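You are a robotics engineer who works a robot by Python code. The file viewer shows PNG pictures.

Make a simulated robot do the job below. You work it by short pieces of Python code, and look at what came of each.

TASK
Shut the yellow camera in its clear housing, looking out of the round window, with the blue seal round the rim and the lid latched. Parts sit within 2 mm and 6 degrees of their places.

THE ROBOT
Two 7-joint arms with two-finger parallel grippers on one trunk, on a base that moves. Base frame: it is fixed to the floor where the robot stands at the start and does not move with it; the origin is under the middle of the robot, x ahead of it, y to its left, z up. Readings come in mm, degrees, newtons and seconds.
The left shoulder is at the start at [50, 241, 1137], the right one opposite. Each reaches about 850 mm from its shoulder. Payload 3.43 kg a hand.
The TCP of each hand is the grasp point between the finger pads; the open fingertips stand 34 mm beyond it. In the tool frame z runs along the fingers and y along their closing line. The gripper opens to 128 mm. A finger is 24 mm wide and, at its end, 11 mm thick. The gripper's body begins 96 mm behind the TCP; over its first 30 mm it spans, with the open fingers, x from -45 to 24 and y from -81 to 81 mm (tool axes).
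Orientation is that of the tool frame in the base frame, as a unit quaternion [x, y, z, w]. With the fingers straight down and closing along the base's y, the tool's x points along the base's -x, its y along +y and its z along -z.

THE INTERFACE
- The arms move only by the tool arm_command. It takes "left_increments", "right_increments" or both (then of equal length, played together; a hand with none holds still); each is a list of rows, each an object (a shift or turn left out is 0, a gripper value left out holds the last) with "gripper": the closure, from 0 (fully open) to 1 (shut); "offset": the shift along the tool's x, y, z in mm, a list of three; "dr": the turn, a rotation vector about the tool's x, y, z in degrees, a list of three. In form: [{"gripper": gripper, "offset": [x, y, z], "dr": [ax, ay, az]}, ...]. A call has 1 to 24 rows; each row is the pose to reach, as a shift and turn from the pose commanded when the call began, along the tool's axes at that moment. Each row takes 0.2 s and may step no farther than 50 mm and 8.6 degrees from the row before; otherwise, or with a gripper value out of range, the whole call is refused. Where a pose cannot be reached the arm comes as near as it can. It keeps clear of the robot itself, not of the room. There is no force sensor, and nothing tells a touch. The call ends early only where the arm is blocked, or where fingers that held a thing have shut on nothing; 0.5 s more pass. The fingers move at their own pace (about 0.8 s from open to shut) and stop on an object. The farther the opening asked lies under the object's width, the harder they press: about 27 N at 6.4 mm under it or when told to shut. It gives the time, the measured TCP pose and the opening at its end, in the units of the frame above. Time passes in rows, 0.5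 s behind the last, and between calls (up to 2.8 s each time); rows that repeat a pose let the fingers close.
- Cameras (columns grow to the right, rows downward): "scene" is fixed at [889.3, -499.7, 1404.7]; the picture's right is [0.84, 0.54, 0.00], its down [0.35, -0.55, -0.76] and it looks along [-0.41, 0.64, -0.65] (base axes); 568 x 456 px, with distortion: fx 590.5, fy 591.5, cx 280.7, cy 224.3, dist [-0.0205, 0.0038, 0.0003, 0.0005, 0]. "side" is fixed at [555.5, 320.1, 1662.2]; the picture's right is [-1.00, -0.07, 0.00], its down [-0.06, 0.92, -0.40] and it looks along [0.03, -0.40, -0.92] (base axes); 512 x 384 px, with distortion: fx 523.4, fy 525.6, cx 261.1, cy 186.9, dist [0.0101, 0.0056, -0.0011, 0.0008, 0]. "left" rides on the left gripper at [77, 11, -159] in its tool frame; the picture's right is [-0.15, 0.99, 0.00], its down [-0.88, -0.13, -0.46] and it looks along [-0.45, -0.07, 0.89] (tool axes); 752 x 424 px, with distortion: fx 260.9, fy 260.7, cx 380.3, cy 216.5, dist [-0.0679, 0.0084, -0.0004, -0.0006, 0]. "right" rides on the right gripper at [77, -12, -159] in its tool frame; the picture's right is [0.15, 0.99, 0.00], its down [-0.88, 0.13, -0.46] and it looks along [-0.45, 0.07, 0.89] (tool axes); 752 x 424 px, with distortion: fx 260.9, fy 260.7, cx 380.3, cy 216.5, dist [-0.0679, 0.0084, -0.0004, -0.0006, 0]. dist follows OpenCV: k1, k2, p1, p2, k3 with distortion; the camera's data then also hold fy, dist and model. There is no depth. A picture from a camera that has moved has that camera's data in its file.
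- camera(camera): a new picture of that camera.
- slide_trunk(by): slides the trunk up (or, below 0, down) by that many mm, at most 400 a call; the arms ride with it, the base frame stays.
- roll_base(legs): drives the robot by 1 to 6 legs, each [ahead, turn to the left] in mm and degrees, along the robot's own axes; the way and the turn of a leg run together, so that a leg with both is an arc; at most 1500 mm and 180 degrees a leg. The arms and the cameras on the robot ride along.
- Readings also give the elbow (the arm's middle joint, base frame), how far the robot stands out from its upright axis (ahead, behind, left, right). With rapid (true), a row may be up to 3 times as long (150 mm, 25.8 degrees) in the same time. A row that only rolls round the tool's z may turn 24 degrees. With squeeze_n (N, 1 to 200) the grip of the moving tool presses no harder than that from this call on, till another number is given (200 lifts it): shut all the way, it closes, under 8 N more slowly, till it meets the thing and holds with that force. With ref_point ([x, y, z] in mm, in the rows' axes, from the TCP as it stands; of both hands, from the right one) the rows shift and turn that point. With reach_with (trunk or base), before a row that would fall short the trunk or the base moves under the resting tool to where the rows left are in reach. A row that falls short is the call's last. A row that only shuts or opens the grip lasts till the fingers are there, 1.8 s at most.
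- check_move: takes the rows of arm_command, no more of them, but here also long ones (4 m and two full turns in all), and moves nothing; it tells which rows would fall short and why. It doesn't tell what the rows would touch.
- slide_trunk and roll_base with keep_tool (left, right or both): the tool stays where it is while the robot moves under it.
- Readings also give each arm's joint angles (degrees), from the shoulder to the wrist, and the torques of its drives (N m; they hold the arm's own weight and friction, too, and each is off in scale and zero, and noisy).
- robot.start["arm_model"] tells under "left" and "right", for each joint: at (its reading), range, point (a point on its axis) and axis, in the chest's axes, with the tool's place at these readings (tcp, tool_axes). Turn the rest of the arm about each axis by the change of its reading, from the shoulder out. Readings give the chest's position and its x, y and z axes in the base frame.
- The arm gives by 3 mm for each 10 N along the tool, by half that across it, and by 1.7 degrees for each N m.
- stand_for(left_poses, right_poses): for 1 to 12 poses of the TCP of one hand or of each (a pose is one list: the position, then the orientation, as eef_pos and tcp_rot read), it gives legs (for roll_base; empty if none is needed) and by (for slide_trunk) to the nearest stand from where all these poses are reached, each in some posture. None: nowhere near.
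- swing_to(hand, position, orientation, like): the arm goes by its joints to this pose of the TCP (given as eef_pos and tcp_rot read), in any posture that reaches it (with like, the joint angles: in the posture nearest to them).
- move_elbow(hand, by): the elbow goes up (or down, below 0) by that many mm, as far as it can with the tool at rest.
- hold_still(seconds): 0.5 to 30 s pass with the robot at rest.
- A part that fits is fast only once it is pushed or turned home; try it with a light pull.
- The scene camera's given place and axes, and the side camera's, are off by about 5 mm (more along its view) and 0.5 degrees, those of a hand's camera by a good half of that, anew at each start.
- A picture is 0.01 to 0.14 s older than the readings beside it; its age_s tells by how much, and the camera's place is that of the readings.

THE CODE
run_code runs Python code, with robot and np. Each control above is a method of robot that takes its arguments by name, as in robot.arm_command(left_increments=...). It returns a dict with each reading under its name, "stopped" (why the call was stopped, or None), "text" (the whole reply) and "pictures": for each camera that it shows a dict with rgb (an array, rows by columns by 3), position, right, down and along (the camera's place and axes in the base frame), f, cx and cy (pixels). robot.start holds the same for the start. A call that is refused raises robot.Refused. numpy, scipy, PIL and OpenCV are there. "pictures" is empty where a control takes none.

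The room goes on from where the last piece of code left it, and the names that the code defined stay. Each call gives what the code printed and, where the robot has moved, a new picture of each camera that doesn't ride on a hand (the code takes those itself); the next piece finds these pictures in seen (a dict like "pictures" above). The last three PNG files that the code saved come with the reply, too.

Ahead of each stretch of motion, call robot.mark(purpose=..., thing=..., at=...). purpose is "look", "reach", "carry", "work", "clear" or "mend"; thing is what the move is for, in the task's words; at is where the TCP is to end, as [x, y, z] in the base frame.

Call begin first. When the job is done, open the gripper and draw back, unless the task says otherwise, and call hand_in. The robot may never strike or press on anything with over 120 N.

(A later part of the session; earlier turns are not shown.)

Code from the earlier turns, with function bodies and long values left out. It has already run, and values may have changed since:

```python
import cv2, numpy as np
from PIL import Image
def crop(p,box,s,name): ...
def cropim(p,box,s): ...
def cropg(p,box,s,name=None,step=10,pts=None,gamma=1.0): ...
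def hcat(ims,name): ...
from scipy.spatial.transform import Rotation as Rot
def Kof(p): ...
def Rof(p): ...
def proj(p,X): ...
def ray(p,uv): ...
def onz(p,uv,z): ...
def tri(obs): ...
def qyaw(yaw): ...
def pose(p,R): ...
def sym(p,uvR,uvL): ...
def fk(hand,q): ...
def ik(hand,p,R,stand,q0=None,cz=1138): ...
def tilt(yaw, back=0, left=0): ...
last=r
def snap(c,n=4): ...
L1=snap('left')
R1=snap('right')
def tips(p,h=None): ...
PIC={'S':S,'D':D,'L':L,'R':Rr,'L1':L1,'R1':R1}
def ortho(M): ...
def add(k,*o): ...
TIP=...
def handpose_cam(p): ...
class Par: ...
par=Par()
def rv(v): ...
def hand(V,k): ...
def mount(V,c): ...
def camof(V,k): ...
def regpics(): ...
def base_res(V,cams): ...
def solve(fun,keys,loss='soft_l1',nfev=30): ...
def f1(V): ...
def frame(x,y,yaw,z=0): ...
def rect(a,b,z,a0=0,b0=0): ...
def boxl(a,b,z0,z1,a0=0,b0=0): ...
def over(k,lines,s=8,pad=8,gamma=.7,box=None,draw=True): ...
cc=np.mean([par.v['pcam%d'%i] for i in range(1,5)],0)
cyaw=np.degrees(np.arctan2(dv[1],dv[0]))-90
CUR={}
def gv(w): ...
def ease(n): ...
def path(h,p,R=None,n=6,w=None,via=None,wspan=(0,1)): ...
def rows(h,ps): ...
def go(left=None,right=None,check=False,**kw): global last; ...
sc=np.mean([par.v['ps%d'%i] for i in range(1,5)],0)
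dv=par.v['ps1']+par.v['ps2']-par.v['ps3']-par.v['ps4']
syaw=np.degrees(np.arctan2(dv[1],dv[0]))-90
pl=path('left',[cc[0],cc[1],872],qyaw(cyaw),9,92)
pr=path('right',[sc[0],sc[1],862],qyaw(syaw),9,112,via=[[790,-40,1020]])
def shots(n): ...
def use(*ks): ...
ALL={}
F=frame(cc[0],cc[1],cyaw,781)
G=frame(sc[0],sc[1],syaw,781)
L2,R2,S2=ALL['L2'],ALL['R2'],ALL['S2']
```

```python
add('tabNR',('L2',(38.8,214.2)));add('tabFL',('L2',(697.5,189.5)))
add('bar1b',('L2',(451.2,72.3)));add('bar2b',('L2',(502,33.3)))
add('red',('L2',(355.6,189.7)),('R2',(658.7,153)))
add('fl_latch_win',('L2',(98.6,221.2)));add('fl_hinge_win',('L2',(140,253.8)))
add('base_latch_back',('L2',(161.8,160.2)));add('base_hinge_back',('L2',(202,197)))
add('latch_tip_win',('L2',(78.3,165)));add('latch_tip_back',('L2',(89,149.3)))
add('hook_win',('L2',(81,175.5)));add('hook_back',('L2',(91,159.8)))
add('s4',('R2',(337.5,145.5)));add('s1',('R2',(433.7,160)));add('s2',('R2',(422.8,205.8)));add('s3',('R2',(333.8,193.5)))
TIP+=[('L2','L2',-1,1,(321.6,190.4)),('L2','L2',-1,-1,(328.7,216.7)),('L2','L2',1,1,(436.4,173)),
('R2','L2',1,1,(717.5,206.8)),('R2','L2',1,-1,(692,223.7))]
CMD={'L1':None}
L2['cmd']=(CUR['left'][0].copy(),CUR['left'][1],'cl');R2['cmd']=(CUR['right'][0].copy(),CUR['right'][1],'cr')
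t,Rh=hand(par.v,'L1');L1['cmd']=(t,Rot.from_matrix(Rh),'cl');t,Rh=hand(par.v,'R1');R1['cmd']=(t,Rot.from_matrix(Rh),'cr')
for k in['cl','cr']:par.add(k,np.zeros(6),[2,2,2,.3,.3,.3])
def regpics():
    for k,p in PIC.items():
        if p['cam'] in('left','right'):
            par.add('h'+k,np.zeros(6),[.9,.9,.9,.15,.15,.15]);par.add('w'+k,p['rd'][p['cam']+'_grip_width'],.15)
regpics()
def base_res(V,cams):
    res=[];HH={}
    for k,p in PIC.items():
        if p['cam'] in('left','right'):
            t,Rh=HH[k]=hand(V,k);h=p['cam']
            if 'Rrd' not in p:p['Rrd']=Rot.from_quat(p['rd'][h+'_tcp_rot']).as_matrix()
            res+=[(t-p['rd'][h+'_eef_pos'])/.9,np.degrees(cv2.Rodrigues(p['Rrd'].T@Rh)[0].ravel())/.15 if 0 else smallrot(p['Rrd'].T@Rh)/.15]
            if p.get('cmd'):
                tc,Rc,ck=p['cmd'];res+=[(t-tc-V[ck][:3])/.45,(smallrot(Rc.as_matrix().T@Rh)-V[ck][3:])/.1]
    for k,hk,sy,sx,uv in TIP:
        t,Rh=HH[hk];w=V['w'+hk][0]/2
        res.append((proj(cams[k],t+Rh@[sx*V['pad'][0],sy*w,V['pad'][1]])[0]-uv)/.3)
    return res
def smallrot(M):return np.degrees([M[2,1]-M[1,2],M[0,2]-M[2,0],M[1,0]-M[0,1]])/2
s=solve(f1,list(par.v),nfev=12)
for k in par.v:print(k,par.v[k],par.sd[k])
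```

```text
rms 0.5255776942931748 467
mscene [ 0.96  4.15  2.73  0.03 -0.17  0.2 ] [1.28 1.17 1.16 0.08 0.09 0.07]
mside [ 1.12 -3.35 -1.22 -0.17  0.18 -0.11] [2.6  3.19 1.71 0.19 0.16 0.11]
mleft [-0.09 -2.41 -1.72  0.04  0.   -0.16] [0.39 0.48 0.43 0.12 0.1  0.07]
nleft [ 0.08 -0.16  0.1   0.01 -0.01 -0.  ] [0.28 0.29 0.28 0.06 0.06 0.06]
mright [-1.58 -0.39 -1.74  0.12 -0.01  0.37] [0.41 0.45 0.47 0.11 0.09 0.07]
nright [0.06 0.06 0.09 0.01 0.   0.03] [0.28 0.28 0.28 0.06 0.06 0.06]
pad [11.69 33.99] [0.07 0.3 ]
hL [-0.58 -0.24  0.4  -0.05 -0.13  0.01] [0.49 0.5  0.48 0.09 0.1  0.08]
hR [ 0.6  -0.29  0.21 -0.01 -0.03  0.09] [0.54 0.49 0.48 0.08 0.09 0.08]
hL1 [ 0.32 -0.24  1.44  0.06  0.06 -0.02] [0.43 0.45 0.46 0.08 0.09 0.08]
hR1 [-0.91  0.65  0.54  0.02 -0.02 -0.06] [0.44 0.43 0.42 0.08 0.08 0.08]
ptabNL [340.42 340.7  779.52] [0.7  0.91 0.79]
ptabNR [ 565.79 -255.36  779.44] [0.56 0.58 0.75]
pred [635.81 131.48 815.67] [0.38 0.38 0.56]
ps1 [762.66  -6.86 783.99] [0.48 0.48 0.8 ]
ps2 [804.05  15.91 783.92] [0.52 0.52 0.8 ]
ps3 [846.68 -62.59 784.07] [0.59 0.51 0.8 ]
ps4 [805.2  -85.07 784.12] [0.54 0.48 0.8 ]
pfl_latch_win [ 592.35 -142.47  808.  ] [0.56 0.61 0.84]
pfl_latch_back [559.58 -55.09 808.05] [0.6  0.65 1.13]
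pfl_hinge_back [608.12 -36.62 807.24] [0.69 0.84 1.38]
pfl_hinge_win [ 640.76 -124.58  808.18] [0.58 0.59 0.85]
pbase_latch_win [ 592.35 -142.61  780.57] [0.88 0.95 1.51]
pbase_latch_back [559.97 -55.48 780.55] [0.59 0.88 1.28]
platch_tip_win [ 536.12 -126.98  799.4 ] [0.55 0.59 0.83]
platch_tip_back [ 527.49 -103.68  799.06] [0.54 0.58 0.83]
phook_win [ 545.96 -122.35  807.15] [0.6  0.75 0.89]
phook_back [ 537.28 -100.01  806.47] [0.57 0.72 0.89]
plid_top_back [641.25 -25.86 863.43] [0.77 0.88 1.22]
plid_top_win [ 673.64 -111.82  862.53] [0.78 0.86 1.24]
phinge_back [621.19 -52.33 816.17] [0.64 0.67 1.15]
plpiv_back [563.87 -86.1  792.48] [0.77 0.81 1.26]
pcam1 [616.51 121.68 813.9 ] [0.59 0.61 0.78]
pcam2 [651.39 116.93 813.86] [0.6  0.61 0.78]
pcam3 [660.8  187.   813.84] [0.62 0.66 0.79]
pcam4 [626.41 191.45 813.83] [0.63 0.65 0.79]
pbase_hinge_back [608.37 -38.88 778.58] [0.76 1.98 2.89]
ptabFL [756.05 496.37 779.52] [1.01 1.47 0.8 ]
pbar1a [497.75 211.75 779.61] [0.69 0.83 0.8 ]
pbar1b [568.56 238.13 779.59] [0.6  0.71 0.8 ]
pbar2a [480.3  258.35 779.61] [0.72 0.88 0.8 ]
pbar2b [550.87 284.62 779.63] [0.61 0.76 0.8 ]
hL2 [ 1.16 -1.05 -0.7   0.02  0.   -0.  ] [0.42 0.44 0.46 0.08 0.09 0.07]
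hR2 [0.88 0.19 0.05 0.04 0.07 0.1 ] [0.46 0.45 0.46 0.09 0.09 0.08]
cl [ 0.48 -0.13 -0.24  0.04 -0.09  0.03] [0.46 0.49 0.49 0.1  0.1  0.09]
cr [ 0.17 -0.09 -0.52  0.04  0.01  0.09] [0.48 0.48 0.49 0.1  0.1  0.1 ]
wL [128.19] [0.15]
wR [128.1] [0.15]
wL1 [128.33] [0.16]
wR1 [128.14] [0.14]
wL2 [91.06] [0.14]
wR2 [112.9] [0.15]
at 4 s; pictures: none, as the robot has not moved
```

```python
from scipy.ndimage import map_coordinates, gaussian_filter1d
from scipy.spatial import ConvexHull
def samp(img,uv):
    return np.stack([map_coordinates(img[...,c].astype(float),[uv[...,1],uv[...,0]],order=3,mode='nearest') for c in range(3)],-1)
def und(p,uv):
    n=cv2.undistortPointsIter(np.array(uv,float).reshape(-1,1,2),Kof(p),np.array(p['dist'],float),None,None,(3,50,1e-9))[:,0]
    return np.c_[n,np.ones(len(n))]
def findedge(p,A,B,t0=.12,t1=.88,nseg=3,rng=2.5,shift=0,wv=None,sign=0):
    out=[];ts=np.linspace(t0,t1,nseg+1)
    for i in range(nseg):
        tt=np.linspace(ts[i],ts[i+1],12);uv=proj(p,A+tt[:,None]*(B-A));d=uv[-1]-uv[0]
        if np.linalg.norm(d)<1.5 or uv.min()<3 or uv[:,0].max()>p['rgb'].shape[1]-4 or uv[:,1].max()>p['rgb'].shape[0]-4:continue
        d/=np.linalg.norm(d);n=np.array([d[1],-d[0]]);o=np.arange(-rng-1,rng+1.01,.1)+shift
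        x0,y0=np.maximum(uv.min(0).astype(int)-16,0);x1,y1=uv.max(0).astype(int)+16
        pr=samp(p['rgb'][y0:y1,x0:x1],uv[:,None]+o[None,:,None]*n-[x0,y0]).mean(0)
        g=gaussian_filter1d(pr,4,axis=0,order=1)*10
        if wv is None:g=np.linalg.norm(g,axis=1)
        else:g=g@np.array(wv,float);g=np.abs(g) if sign==0 else g*sign
        j=np.argmax(g[10:-10])+10
        if j<=10 or j>=len(g)-11 or g[j]<3:continue
        oo=o[j]+.1*.5*(g[j-1]-g[j+1])/(g[j-1]-2*g[j]+g[j+1])
        out.append(proj(p,A+tt.mean()*(B-A))[0]+oo*n)
    return np.array(out)
def edgeres(p,A,B,r,nn):
    M=np.array([p['right'],p['down'],p['along']]);a=M@(A-p['position']);b=M@(B-p['position'])
    c=np.cross(b-a,nn);c/=np.linalg.norm(c,axis=1)[:,None]
    return (-(c@a)-r)*p['f']/((a[2]+b[2])/2)
SG=np.array([[i,j,k] for i in(-1,1) for j in(-1,1) for k in(-1,1)])
def camcorners(V,key='cam'):
    d=V['camdim'];q=V[key];return frame(q[0],q[1],q[2],V['ptabNR'][2]+d[2])(SG*(d[:3]-d[3]))
par.add('camdim',[17,34.8,17.5,2.2],[2,2,2,.4]);par.add('cam',[638.8,154.3,-7.85])
def camedges(k,Cn):
    p=camof(par.v,k);uv=proj(p,Cn);hv=ConvexHull(uv).vertices;o=[]
    sh=par.v['camdim'][3]*p['f']/((Cn.mean(0)-p['position'])@p['along'])
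    for i,j in zip(hv,np.roll(hv,-1)):
        if np.abs(SG[i]-SG[j]).sum()!=2:continue
        if SG[i][1]==-1 and SG[j][1]==-1 and SG[i][2]==SG[j][2]:continue
        e=findedge(p,Cn[i],Cn[j],shift=sh,wv=[-.3,-.3,1],sign=1,rng=2)
        if len(e):o.append((k,i,j,e,und(p,e)))
    return o
CE=sum([camedges(k,camcorners(par.v)) for k in['S','D','L','L1','R1','L2','R2']],[])
def f2(V):
    Cn=camcorners(V);cams={k:camof(V,k) for k in set(e[0] for e in CE)}
    return [edgeres(cams[k],Cn[i],Cn[j],V['camdim'][3],nn)/.3 for k,i,j,e,nn in CE]
s=solve(f2,['cam','camdim']);print(par.v['cam'],par.v['camdim'],par.sd)
for e,r_ in zip(CE,f2(par.v)):print(e[0],e[1],e[2],r_*.3)
```

```text
rms 1.4770235481923704 96
[639.17 153.82  -8.37] [17.37 35.25 17.91  3.27] {'cam': array([0.07, 0.1 , 0.24]), 'camdim': array([0.14, 0.15, 0.13, 0.51])}
S 0 1 [ 0.05  0.01 -0.  ]
S 1 3 [-0.37 -0.22  0.14]
S 3 7 [0.24 0.36 0.47]
S 7 6 [0.38 0.43 0.26]
S 6 4 [0.69 0.47 0.9 ]
D 0 2 [-0.26 -0.17  0.03]
D 2 6 [-1.19 -0.93 -0.61]
D 7 5 [0.3  0.47 0.55]
L 5 4 [0.28 0.15 0.05]
L 0 2 [0.09 0.09 0.18]
L 2 3 [0.03 0.07 0.25]
L 3 7 [0.32 0.36 0.28]
L 7 5 [-0.21 -0.17  0.  ]
L1 7 5 [0.11 0.26 0.44]
L1 0 2 [-0.11 -0.46 -0.41]
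L1 3 7 [1.12 1.   0.91]
R1 3 7 [-0.32 -0.36 -0.21]
R1 7 5 [0.69 0.98 0.99]
R1 5 4 [-0.25 -0.15 -0.09]
R1 0 2 [-0.51  0.37  0.14]
R1 2 3 [-0.15 -0.37 -0.4 ]
L2 1 0 [-0.17 -0.26 -0.26]
L2 0 2 [0.25 0.38 0.27]
L2 2 3 [-0.26 -0.33 -0.16]
L2 3 7 [-0.    0.23  0.08]
L2 7 5 [-0.57 -0.39 -0.11]
R2 0 1 [0.14 0.18 0.18]
R2 1 3 [0.2 0.4]
R2 3 7 [-0.2  -0.18 -0.12]
R2 7 6 [-0.46 -0.31  0.07]
R2 6 4 [-1.08 -0.88 -0.77]
at 4 s; pictures: none, as the robot has not moved
```

```python
hc=np.mean([par.v['pfl_'+k] for k in['latch_win','latch_back','hinge_back','hinge_win']],0);print(hc)
H=frame(hc[0],hc[1],20.5,779.5)
ls=[H(l) for l in [rect(25.7,46.5,28.5),rect(25.7,46.5,0),rect(25.7,46.5,3),rect(21.2,42,33),rect(18.7,39.5,33)]]
hcat([over('L2',ls,8,pad=4),over('L2',ls,8,pad=4,draw=False,gamma=.55)],'a.png')
hcat([over('S2',ls,13,pad=4),over('S2',ls,13,pad=4,draw=False,gamma=.55)],'b.png')
```

```text
[600.2  -89.69 807.87]
at 4 s; pictures: a.png, b.png
```

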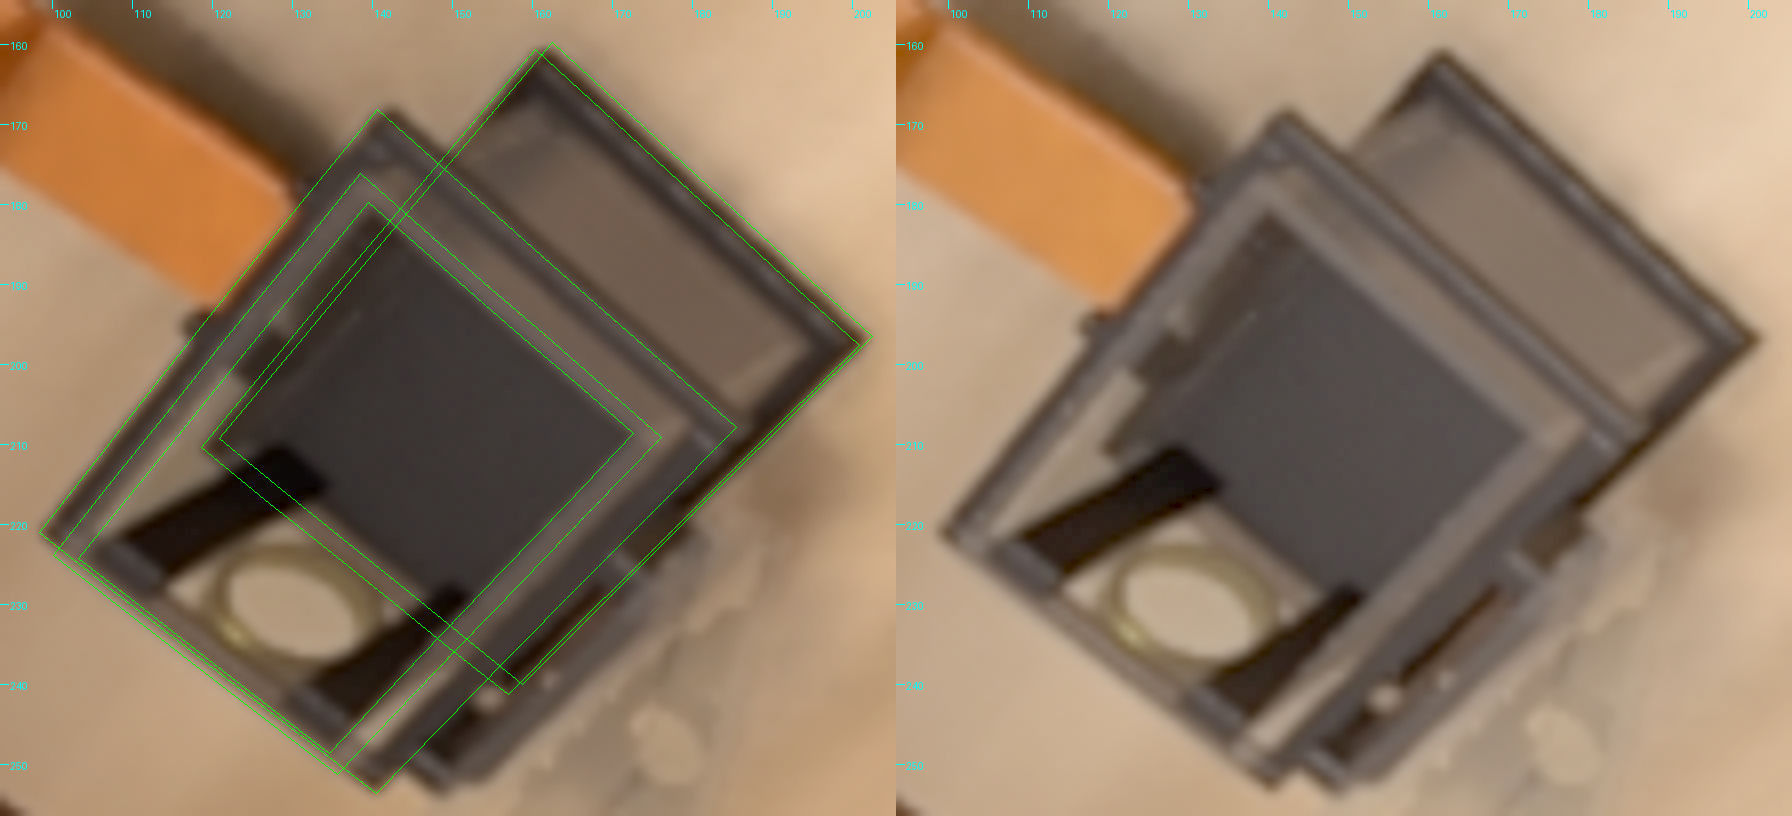

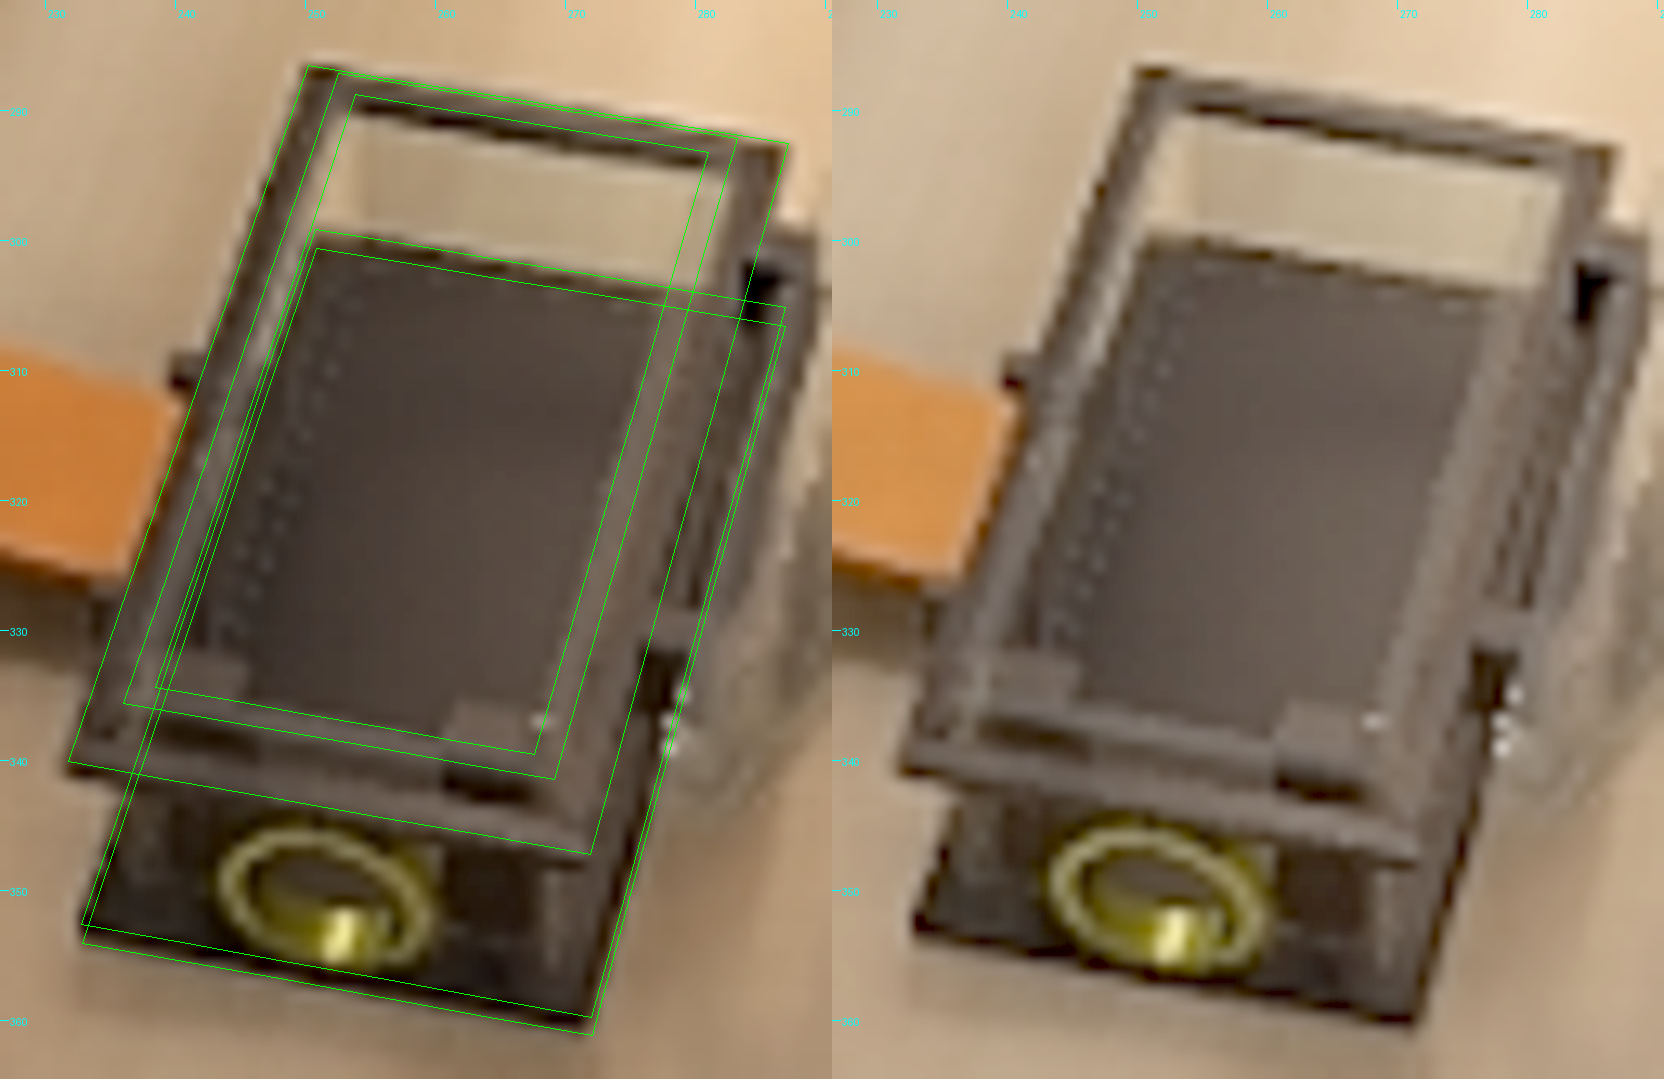

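```python
def tgt(h,p):return np.array(p,float)-par.v['c'+h[0]][:3]
def hold(h,ps,w=None,n=1):return ps+[(ps[-1][0],ps[-1][1],w)]*n if ps else [(CUR[h][0],CUR[h][1],w)]*n
robot.mark(purpose='reach',thing='yellow camera',at=[639,154,841.4])
pl=path('left',tgt('left',[639.1,154.0,841.4]),qyaw(-8.1),3,84)
go(hold('left',pl,0),squeeze_n=15)
shots(3);use('L3')
hcat([cropg(ALL['L3'],(300,130,460,240),6),cropg(ALL['R3'],(595,105,752,265),5)],'a.png')
```

```text
stopped: None t 6.3 chest [206.8, 10.5, 1136.8]
left aim [638.62 154.13 841.64] read [639.0, 153.9, 840.9] rot err [-0.01 -0.11  0.19] w 71.5 
  q [85.7, 28.9, -95.5, 99.9, -95.1, 83.2, -122.4] tau [9.02, -0.2, 5.04, 0.45, 0.08, 0.05, -0.05]
left by cam [639.55 155.36 841.73] [-0.04 -0.01  0.23]
right by cam [804.53 -34.79 861.46] [ 0.04 -0.02 -0.08]
at 6 s; pictures: scene, side, h.png, a.png
```

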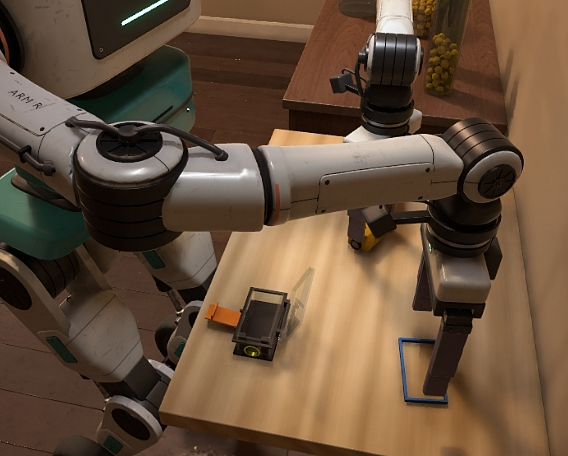

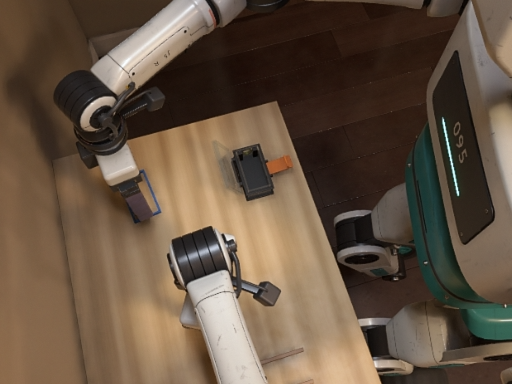

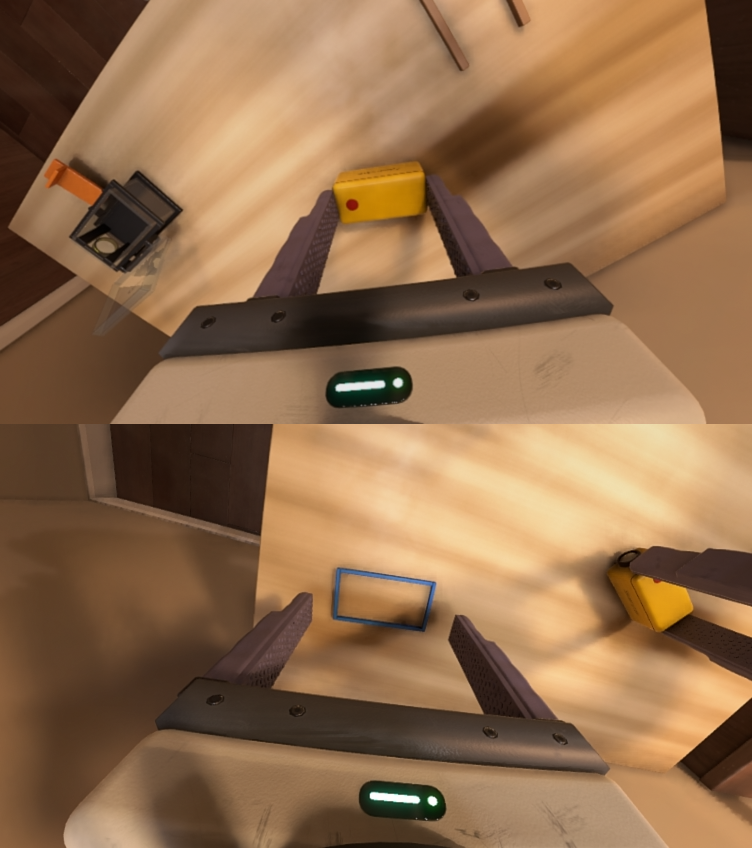

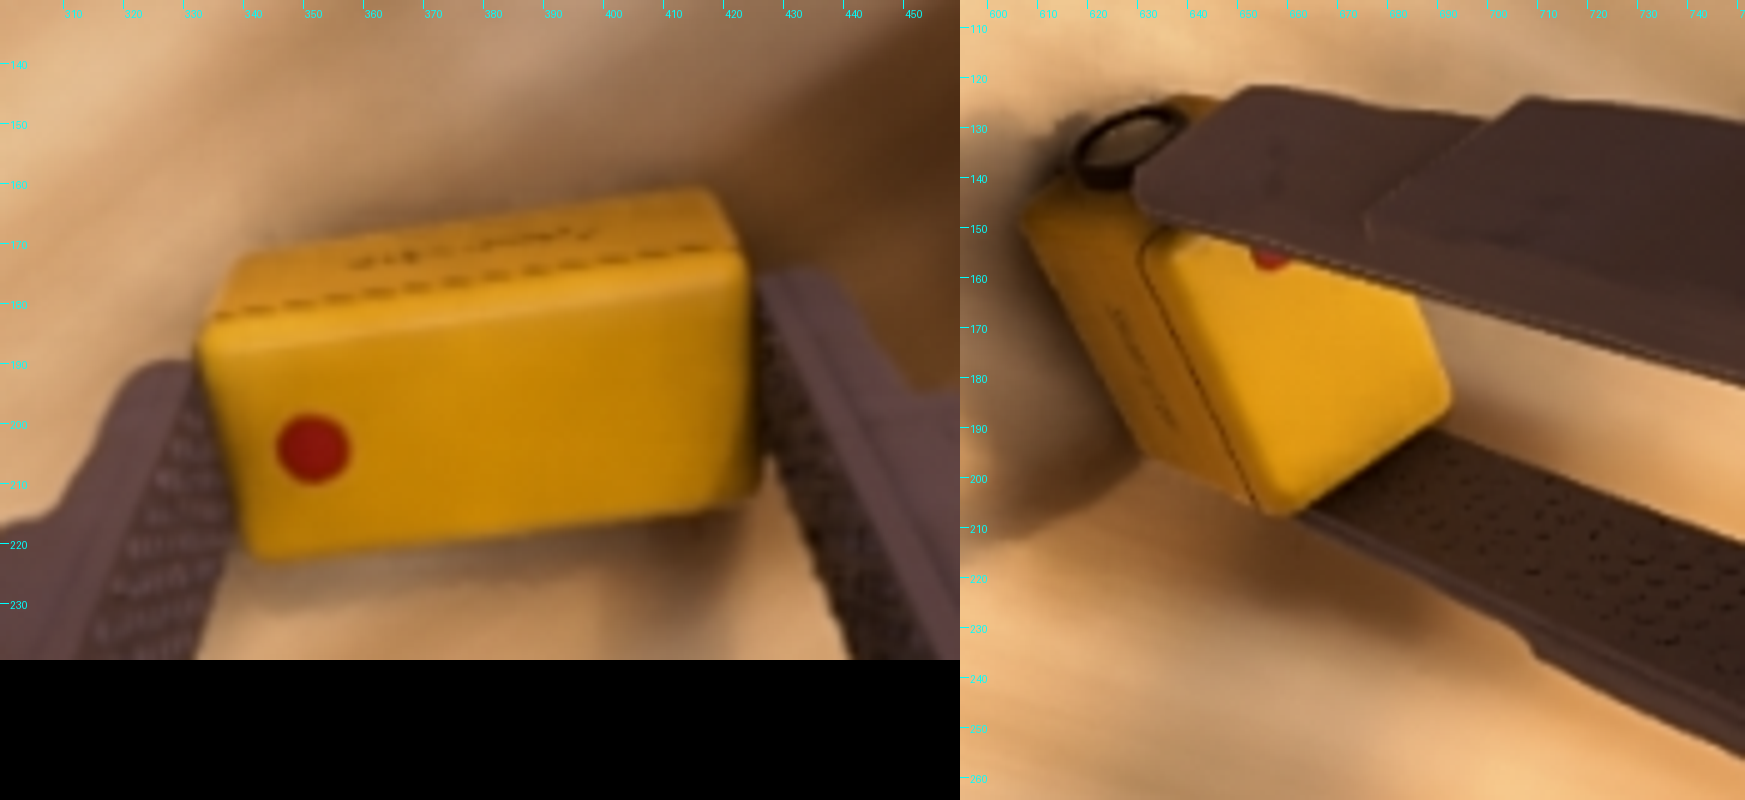

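```python
def setcmd(k):
    h=ALL[k]['cam'];ALL[k]['cmd']=(CUR[h][0].copy(),CUR[h][1],'c'+h[0])
setcmd('L3')
p=H([0,85,0]);p[2]=897
robot.mark(purpose='carry',thing='yellow camera',at=[599,-87,847])
p0=CUR['left'][0]
pl=path('left',tgt('left',p),qyaw(20.5),8,via=[p0+[0,0,60]])
go(pl)
shots(4);use('L4');setcmd('L4')
cropg(ALL['L4'],(225,95,450,270),6,'a.png',gamma=.7)
```

```text
stopped: None t 8.3 chest [206.9, 10.5, 1136.9]
left aim [569.95  -9.94 897.24] read [570.8, -11.2, 897.2] rot err [-0.13  0.09  0.12] w 71.6 
  q [91.0, 3.9, -91.7, 98.0, -89.1, 88.0, -71.4] tau [8.21, -0.04, 5.25, 0.53, 0.03, -0.03, -0.14]
left by cam [571.85 -10.5  897.9 ] [-0.35  0.08  0.06]
right by cam [804.51 -34.72 861.45] [ 0.03 -0.02 -0.07]
at 8 s; pictures: scene, side, h.png, a.png
```

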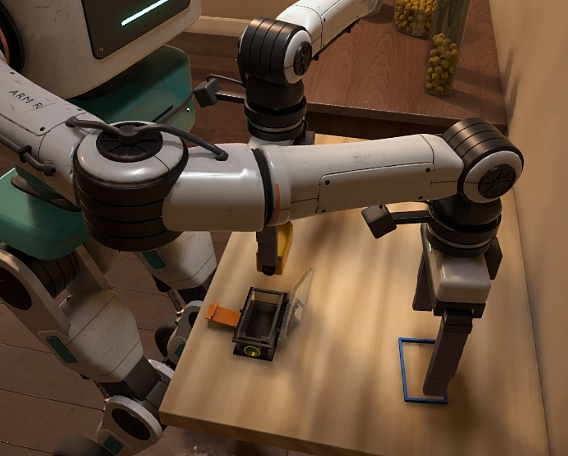

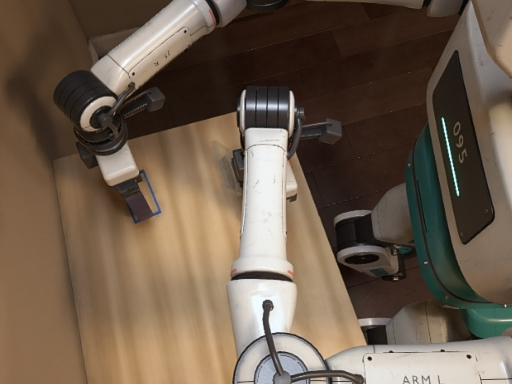

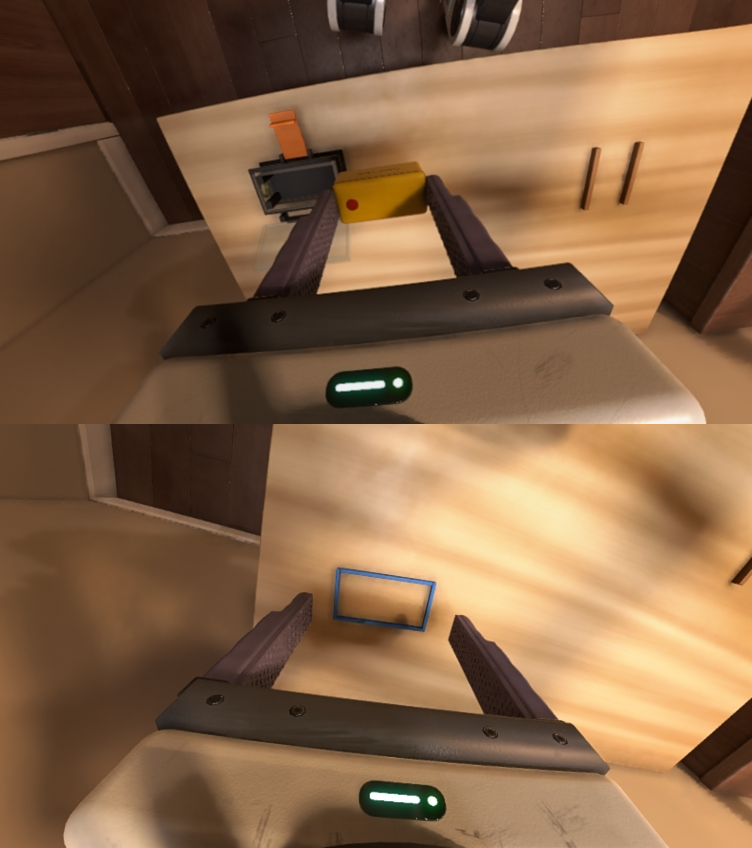

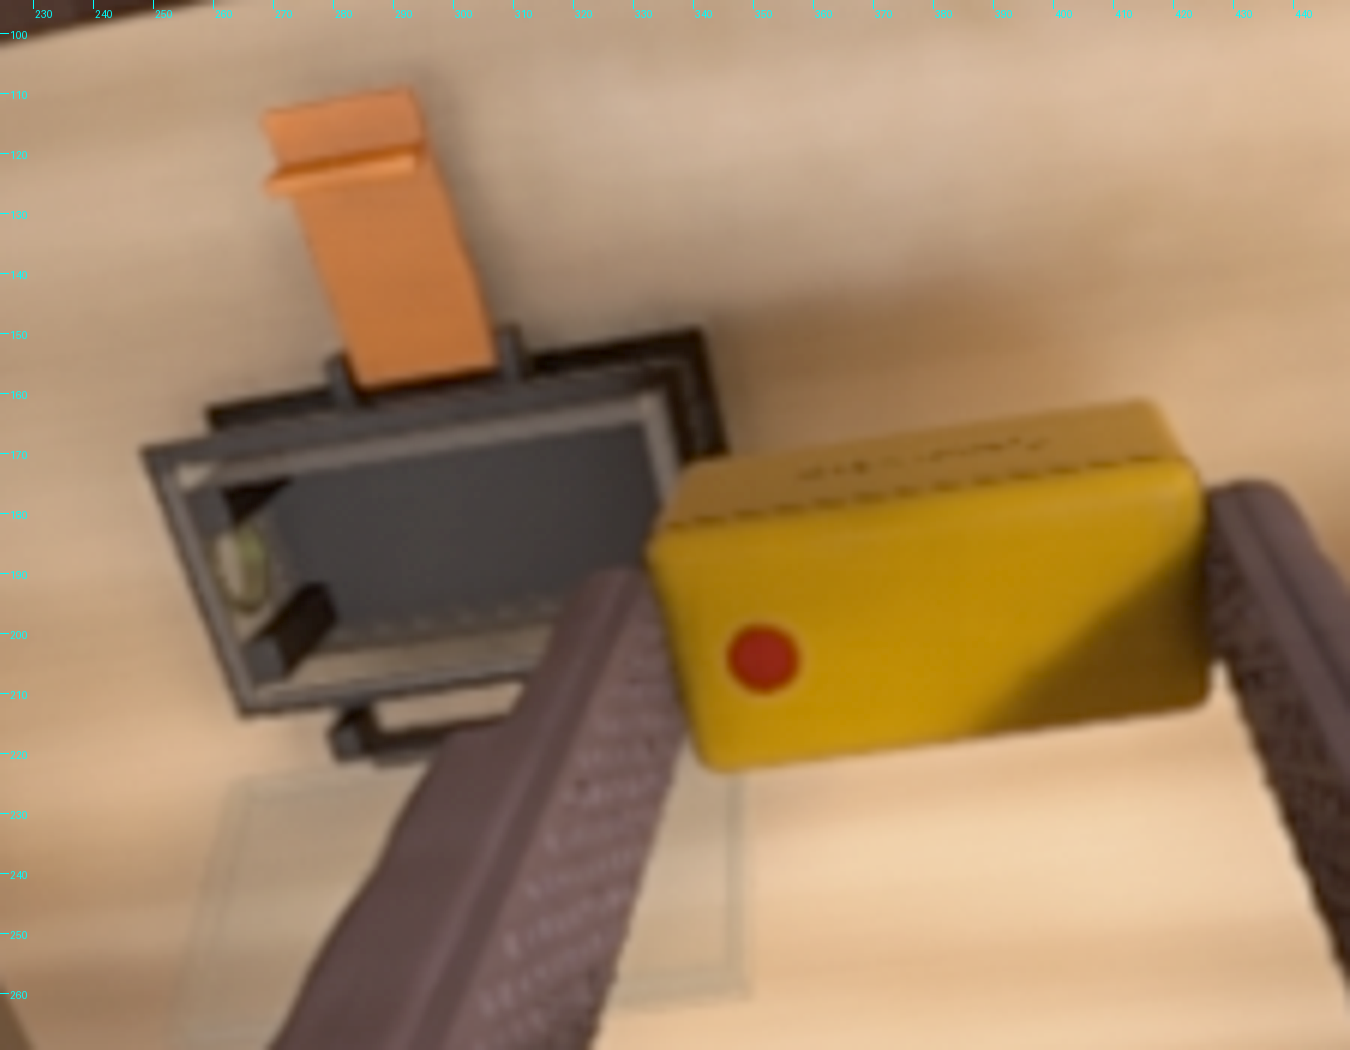

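```python
par.add('hp',[600.2,-89.7,20.5]);par.add('hf',[25.7,46.5,28.5,2,3],[2,2,2,.5,.5]);par.add('hr',[21.2,42,2.5,33],[1.5,1.5,.7,2]);par.add('hb',[-34,10.5,32],[3,3,3])
def Hf(V):return frame(*V['hp'],V['ptabNR'][2])
def hseg(V,n):
    fa,fb,fz,ft,bz=V['hf'];ra,rb,w_,rz=V['hr'];bd,bw,bh=V['hb']
    if n[0]=='K':
        s=1 if n[1]=='h' else -1
        return Hf(V)({'t':[[s*bw,bd,bh],[s*(ra-w_),bd,bh]],'b':[[s*bw,bd,bz],[s*(ra-w_),bd,bz]],'v':[[s*bw,bd,bz],[s*bw,bd,bh]],'o':[[s*(ra-w_),bd,bz],[s*(ra-w_),bd,bh]]}[n[2]])
    a,b,z={'F':(fa,fb,fz),'f':(fa,fb,fz-ft),'B':(fa,fb,bz),'b':(fa,fb,0),'O':(ra,rb,rz),'I':(ra-w_,rb-w_,rz)}[n[0]]
    return Hf(V)({'l':[[-a,-b,z],[-a,b,z]],'h':[[a,-b,z],[a,b,z]],'w':[[-a,-b,z],[a,-b,z]],'k':[[-a,b,z],[a,b,z]]}[n[1]])
full=(.08,.92,3)
HS={'S2':[('Fl',.04,.22,1),('Fl',.65,.95,1),('Fk',*full),('Bk',.12,.7,2),('bw',.05,.3,1),('bw',.7,.95,1),('Bl',.02,.12,1),('Ih',.15,.7,2),('Kht',.15,.85,1),('Klt',.15,.7,1)],
'D':[('Fw',*full),('Fl',.05,.3,1),('bk',*full),('Ik',*full),('Ok',*full),('Ih',.25,.9,2),('Oh',.25,.9,2),('Kht',.2,.8,1),('Klt',.2,.8,1),('Khb',.2,.8,1),('Klb',.2,.8,1)],
'R':[('bl',.05,.26,1),('bl',.72,.95,1),('Fh',.04,.17,1),('Fh',.85,.97,1),('Fk',.3,.9,2),('Fw',*full)],
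'R1':[('Fw',*full),('Fk',*full),('Fh',.03,.17,1),('Fh',.84,.97,1),('bl',.05,.28,1),('bl',.72,.95,1)],
'L1':[('Fl',.05,.35,1),('Fl',.8,.95,1),('Fw',*full),('bk',*full),('Ik',*full),('Ih',.35,.9,2),('Oh',.35,.9,2),('Il',.35,.9,2),('Ol',.35,.9,2),('Kht',.2,.8,1),('Klt',.2,.8,1),('Klb',.2,.8,1),('Klv',.2,.8,1),('Khv',.2,.8,1)],
'L2':[('Fl',.05,.4,2),('Fl',.85,.97,1),('Fw',*full),('bk',*full),('Bl',.85,.97,1),('bh',.65,.95,1),('Ik',*full),('Ih',.45,.9,2),('Oh',.45,.9,2),('Il',.65,.95,1),('Ol',.65,.95,1),('Kht',.2,.8,1),('Klt',.2,.8,1),('Klb',.2,.8,1),('Klv',.2,.8,1),('Khv',.2,.8,1),('Klo',.3,.8,1)],
'L4':[('bl',.03,.22,1),('bl',.7,.97,2),('fl',.01,.09,1),('Fw',*full),('Fh',.03,.17,1),('Il',.3,.95,3),('Ol',.3,.95,3),('Ik',.05,.3,1),('Ok',.05,.25,1),('bk',.05,.35,1),('Kht',.2,.8,1),('Klt',.2,.8,1),('Khb',.2,.8,1),('Kho',.4,.9,1)]}
HS['L3']=HS['L2']
LUM=[.3,.59,.11]
def gethe(rng=1.5):
    HE=[]
    for k,lst in HS.items():
        p=camof(par.v,k)
        for n,t0,t1,ns in lst:
            A,B=hseg(par.v,n);sg=0
            if n[0]!='K':
                uv=proj(p,[A,B]);d=uv[1]-uv[0];nn=np.array([d[1],-d[0]]);c=Hf(par.v)([0,0,0]);c[2]=A[2]
                sg=np.sign(nn@(uv.mean(0)-proj(p,c)[0]))*(-1 if n[0]=='O' else 1)
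            e=findedge(p,A,B,t0,t1,ns,rng=rng,wv=LUM,sign=sg)
            if len(e):HE.append((k,n,e,und(p,e)))
    return HE
def f3(V,cams=None):
    cams=cams or {k:camof(V,k) for k in HS};sg={n:hseg(V,n) for n in set(e[1] for e in HE)}
    return [edgeres(cams[k],*sg[n],0,nn)/.25 for k,n,e,nn in HE]
L3,L4=ALL['L3'],ALL['L4']
hcat([cropg(L3,(0,212,30,242),8),cropg(L3,(448,55,478,85),8),cropg(L3,(508,10,538,40),8),cropg(L4,(142,103,172,133),8),cropg(L4,(575,135,650,215),6)],'a.png')
HE=gethe(2.0)
s=solve(f3,['hp','hf','hr','hb','hL3','hL4'])
HE=gethe(1.3)
s=solve(f3,['hp','hf','hr','hb','hL3','hL4'])
for k in par.sd:print(k,par.v[k],par.sd[k])
print('; '.join('%s %s %s'%(e[0],e[1],r_*.25) for e,r_ in zip(HE,f3(par.v))))
```

```text
rms 0.9177103666172604 171
rms 0.933109610109294 175
hp [600.5  -90.03  20.33] [0.07 0.09 0.09]
hf [25.72 46.52 28.75  1.99  3.99] [0.08 0.1  0.17 0.47 0.22]
hr [22.   43.08  3.59 32.71] [0.09 0.21 0.1  0.23]
hb [-33.59   9.64  31.44] [0.18 0.12 0.19]
hL3 [ 0.95 -0.2  -0.2  -0.01 -0.1   0.03] [0.47 0.45 0.6  0.1  0.13 0.1 ]
hL4 [ 0.94  0.22  0.15 -0.12  0.09 -0.03] [0.34 0.34 0.59 0.14 0.14 0.12]
S2 Fl [0.54]; S2 Fl [0.38]; S2 Fk [0.15 0.32 0.25]; S2 Bk [-0.14 -0.17]; S2 bw [0.4]; S2 bw [0.39]; S2 Bl [0.15]; S2 Ih [0.25 0.27]; S2 Kht [0.38]; S2 Klt [-0.45]; D Fw [-0.15 -0.25 -0.13]; D Fl [0.22]; D bk [-0.04  0.07 -0.04]; D Ik [-0.03  0.03 -0.01]; D Ok [-0.12 -0.1  -0.17]; D Ih [0.18 0.15]; D Oh [0.46 0.45]; D Kht [0.16]; D Klt [-0.1]; D Khb [-0.2]; D Klb [0.28]; R bl [-0.48]; R bl [-0.27]; R Fh [-0.05]; R Fh [-0.03]; R Fk [0.15 0.21]; R Fw [ 0.04  0.   -0.07]; R1 Fw [-0.6  -0.65 -0.69]; R1 Fk [0.54 0.55 0.67]; R1 Fh [-0.61]; R1 Fh [-0.23]; R1 bl [0.15]; R1 bl [0.04]; L1 Fl [0.06]; L1 Fl [0.18]; L1 Fw [-0.02  0.02 -0.04]; L1 bk [-0.06 -0.15 -0.12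]; L1 Ik [-0.04 -0.08 -0.04]; L1 Ih [0.18 0.12]; L1 Oh [0.32 0.33]; L1 Il [0.18 0.16]; L1 Ol [-0.04 -0.09]; L1 Kht [0.22]; L1 Klt [-0.33]; L1 Klb [0.1]; L1 Klv [-0.14]; L1 Khv [0.1]; L2 Fl [-0.12 -0.12]; L2 Fl [-0.06]; L2 Fw [0.17 0.14 0.25]; L2 bk [-0.32 -0.28 -0.24]; L2 Bl [-0.28]; L2 bh [0.35]; L2 Ik [-0.1  -0.06 -0.06]; L2 Ih [-0.03 -0.06]; L2 Oh [-0.44 -0.4 ]; L2 Il [-0.]; L2 Ol [-0.1]; L2 Kht [0.23]; L2 Klt [-0.07]; L2 Klb [0.12]; L2 Klv [0.31]; L2 Khv [0.24]; L2 Klo [0.27]; L4 bl [-0.18]; L4 bl [-0.12 -0.06]; L4 fl [-0.01]; L4 Fw [ 0.02 -0.02  0.03]; L4 Fh [0.05]; L4 Il [0.17 0.17 0.14]; L4 Ol [-0.24 -0.13 -0.04]; L4 Ik [0.09]; L4 Ok [0.31]; L4 bk [-0.19]; L4 Kht [-0.]; L4 Klt [-0.08]; L4 Khb [-0.27]; L4 Kho [-0.21]; L3 Fl [0.27 0.25]; L3 Fl [-0.07]; L3 Fw [0.22 0.15 0.27]; L3 bk [-0.14 -0.1  -0.09]; L3 Bl [-0.13]; L3 bh [0.4]; L3 Ik [0.04 0.08 0.06]; L3 Ih [ 0.02 -0.05]; L3 Oh [-0.41 -0.48]; L3 Il [0.22]; L3 Ol [0.01]; L3 Kht [-0.06]; L3 Klt [0.18]; L3 Klb [0.12]; L3 Klv [0.12]; L3 Khv [0.01]; L3 Klo [0.02]
at 8 s; pictures: a.png
```

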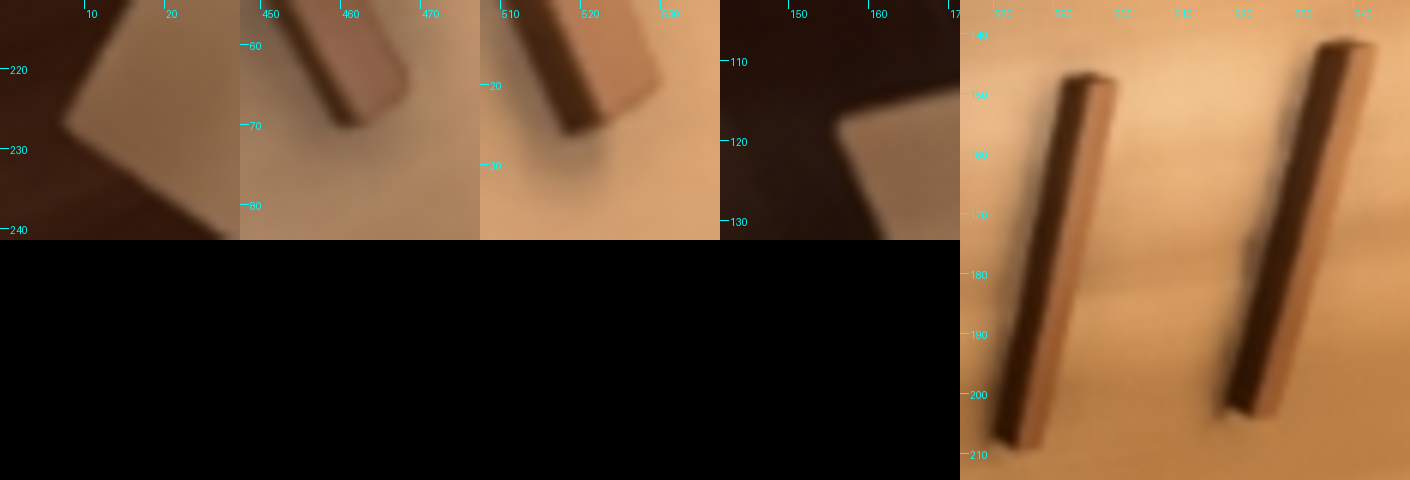

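```python
add('tabNR',('L3',(6.8,226.8)),('L4',(155.3,117.5)))
add('bar1b',('L3',(459.8,70.6)),('L4',(578.2,208.3)));add('bar2b',('L3',(518.2,27.2)),('L4',(617,203.2)))
add('bar1a',('L4',(590.3,147.3)));add('bar2a',('L4',(633,141.8)))
add('latch_tip_win',('L4',(267.7,113)));add('latch_tip_back',('L4',(293.2,108.7)))
add('hook_win',('L4',(268.3,126)));add('hook_back',('L4',(293.7,121.3)))
def fall(V):
    return f1(V)+f3(V)
s=solve(fall,[k for k in par.v if k not in('cam','camdim')],nfev=8)
for k in par.sd:
    if k[0]!='p' or k in('ptabNR','pred'):print(k,par.v[k],par.sd[k])
print(hand(par.v,'L4')[0],CUR['left'][0])
```

```text
rms 0.6198458010581671 692
mscene [ 0.63  5.82  3.67 -0.09 -0.21  0.22] [1.22 1.12 1.05 0.08 0.09 0.06]
mside [-0.38 -3.15 -0.2  -0.18  0.11 -0.08] [2.48 2.91 1.5  0.18 0.15 0.1 ]
mleft [-0.23 -2.62 -2.12  0.1  -0.04 -0.18] [0.31 0.4  0.42 0.1  0.07 0.06]
nleft [ 0.16 -0.2   0.07 -0.01 -0.02  0.  ] [0.27 0.28 0.27 0.06 0.06 0.06]
mright [-1.95 -0.42 -1.51  0.12 -0.09  0.33] [0.4  0.43 0.46 0.1  0.09 0.07]
nright [0.02 0.05 0.16 0.01 0.   0.03] [0.28 0.27 0.29 0.06 0.06 0.06]
hL [-0.82 -0.18  0.53 -0.02 -0.1   0.03] [0.48 0.48 0.46 0.08 0.09 0.08]
hR [ 0.22 -0.39  0.41 -0.   -0.03  0.09] [0.51 0.47 0.47 0.08 0.09 0.08]
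hL1 [ 0.11 -0.24  1.41  0.08  0.08 -0.03] [0.38 0.4  0.41 0.07 0.08 0.06]
hR1 [-0.91  0.56  0.94  0.02 -0.03 -0.04] [0.42 0.4  0.42 0.08 0.08 0.08]
ptabNR [ 565.72 -254.38  780.43] [0.49 0.54 0.56]
pred [635.96 131.49 815.86] [0.33 0.33 0.51]
hL2 [ 0.97 -0.97 -0.83  0.05  0.    0.02] [0.36 0.37 0.38 0.07 0.09 0.06]
hR2 [0.89 0.33 0.2  0.03 0.07 0.1 ] [0.44 0.43 0.45 0.09 0.09 0.08]
cl [ 0.56 -0.22  0.07  0.05 -0.04 -0.06] [0.36 0.39 0.41 0.07 0.08 0.08]
cr [ 0.18 -0.07 -0.86  0.03  0.01  0.11] [0.46 0.46 0.47 0.1  0.1  0.1 ]
wL [128.19] [0.15]
wR [128.1] [0.15]
wL1 [128.38] [0.17]
wR1 [128.11] [0.14]
wL2 [91.09] [0.14]
wR2 [112.9] [0.15]
hL3 [ 0.22 -0.88  0.22  0.01 -0.03  0.08] [0.38 0.4  0.41 0.07 0.08 0.07]
wL3 [71.5] [0.15]
hL4 [ 1.14  0.35 -0.42 -0.21 -0.07 -0.1 ] [0.38 0.38 0.42 0.08 0.09 0.07]
wL4 [71.6] [0.15]
hp [600.51 -89.85  20.35] [0.35 0.33 0.1 ]
hf [25.75 46.69 27.95  1.94  3.27] [0.08 0.12 0.25 0.47 0.26]
hr [22.   43.1   3.58 32.22] [0.09 0.22 0.1  0.27]
hb [-33.66   9.62  30.76] [0.17 0.12 0.23]
[570.57 -10.82 898.25] [569.95  -9.94 897.24]
at 8 s; pictures: none, as the robot has not moved
```

```python
par.add('held',[0,0,44,0,0,0],[1.5,.15,1,1.5,.3,.3]);par.add('cd2',[17.8,35.85,17.8,2.8],[1,.15,.7,.5])
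def heldc(V,k,P_=None):
    t,Rh=hand(V,k);q=V['held'];d=V['cd2'];P_=SG*(d[:3]-d[3]) if P_ is None else np.array(P_,float)
    return ((P_*[-1,1,-1])@rv([q[4],q[3],q[5]]).T+q[:3])@Rh.T+t
def heldedges(k,hk,skip=()):
    p=camof(par.v,k);Cn=heldc(par.v,hk);uv=proj(p,Cn);hv=ConvexHull(uv).vertices;o=[]
    sh=par.v['cd2'][3]*p['f']/((Cn.mean(0)-p['position'])@p['along'])
    for i,j in zip(hv,np.roll(hv,-1)):
        if np.abs(SG[i]-SG[j]).sum()!=2 or (i,j) in skip:continue
        e=findedge(p,Cn[i],Cn[j],shift=sh,wv=LUM,rng=1.6)
        if len(e):o.append((k,hk,i,j,e,und(p,e)))
    return o
def redc(p,uv0,r=9):
    x,y=int(uv0[0]),int(uv0[1]);a=p['rgb'][y-r:y+r+1,x-r:x+r+1].astype(float);g=a[...,1]
    w=np.clip((np.median(np.r_[g[0],g[-1],g[:,0],g[:,-1]])-g)/(np.ptp(g)),0.15,.7)-.15;Y,X_=np.mgrid[-r:r+1,-r:r+1]
    return np.array([x+(w*X_).sum()/w.sum(),y+(w*Y).sum()/w.sum()])
rc=redc(L4,(351.5,204));print(rc,redc(L3,(351.5,204)))
use('S4')
KE=heldedges('L4','L4')+heldedges('L3','L3')
par.add('redb',[-22.7],[2])
def f4(V):
    return [edgeres(camof(V,k),*heldc(V,hk)[[i,j]],V['cd2'][3],nn)/.3 for k,hk,i,j,e,nn in KE]+[(proj(camof(V,'L4'),heldc(V,'L4',[[0,V['redb'][0],V['cd2'][2]+.5]]))[0]-rc)/.15,
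      np.array([heldc(V,'L3',[[0,0,-V['cd2'][2]]])[0,2]-V['ptabNR'][2],heldc(V,'L3',[[0,0,V['cd2'][2]+.5]])[0,2]-V['pred'][2],V['held'][3]])/.3]
s=solve(f4,['held','cd2','redb'])
for k in par.sd:print(k,par.v[k],par.sd[k])
for e,r_ in zip(KE,f4(par.v)):print(e[:4],r_*.3)
def heldlines(k):
    d=par.v['cd2'];return [heldc(par.v,k,l) for l in boxl(d[0],d[1],-d[2],d[2])]
def hlines():return [hseg(par.v,a+b) for a in 'FbI' for b in 'lhwk']+[hseg(par.v,n) for n in['Kht','Klt']]
hcat([over('L4',heldlines('L4')+hlines(),6),over('S4',heldlines('L4')+hlines(),7)],'a.png')
```

```text
[351.59 204.28] [351.4 204.5]
rms 1.4135256518375066 45
held [-0.17  0.1  43.67 -0.01 -0.01 -0.02] [0.13 0.08 0.22 0.26 0.27 0.21]
cd2 [17.82 35.4  17.35  3.36] [0.22 0.14 0.2  0.54]
redb [-23.02] [0.16]
('L4', 'L4', np.int32(1), np.int32(0)) [0.44 0.75]
('L4', 'L4', np.int32(0), np.int32(2)) [-0.16 -0.05 -0.06]
('L4', 'L4', np.int32(2), np.int32(3)) [-0.65 -0.51 -0.09]
('L4', 'L4', np.int32(3), np.int32(7)) [-0.08  0.76  0.34]
('L4', 'L4', np.int32(7), np.int32(5)) [-0.02  0.04  0.05]
('L3', 'L3', np.int32(5), np.int32(1)) [-0.49 -0.81 -0.09]
('L3', 'L3', np.int32(1), np.int32(0)) [-0.43]
('L3', 'L3', np.int32(0), np.int32(2)) [0.07 0.05 0.04]
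('L3', 'L3', np.int32(2), np.int32(3)) [0.33 0.35 0.27]
('L3', 'L3', np.int32(3), np.int32(7)) [-0.38 -1.09]
('L3', 'L3', np.int32(7), np.int32(5)) [ 0.35 -0.   -1.4 ]
at 8 s; pictures: a.png
```

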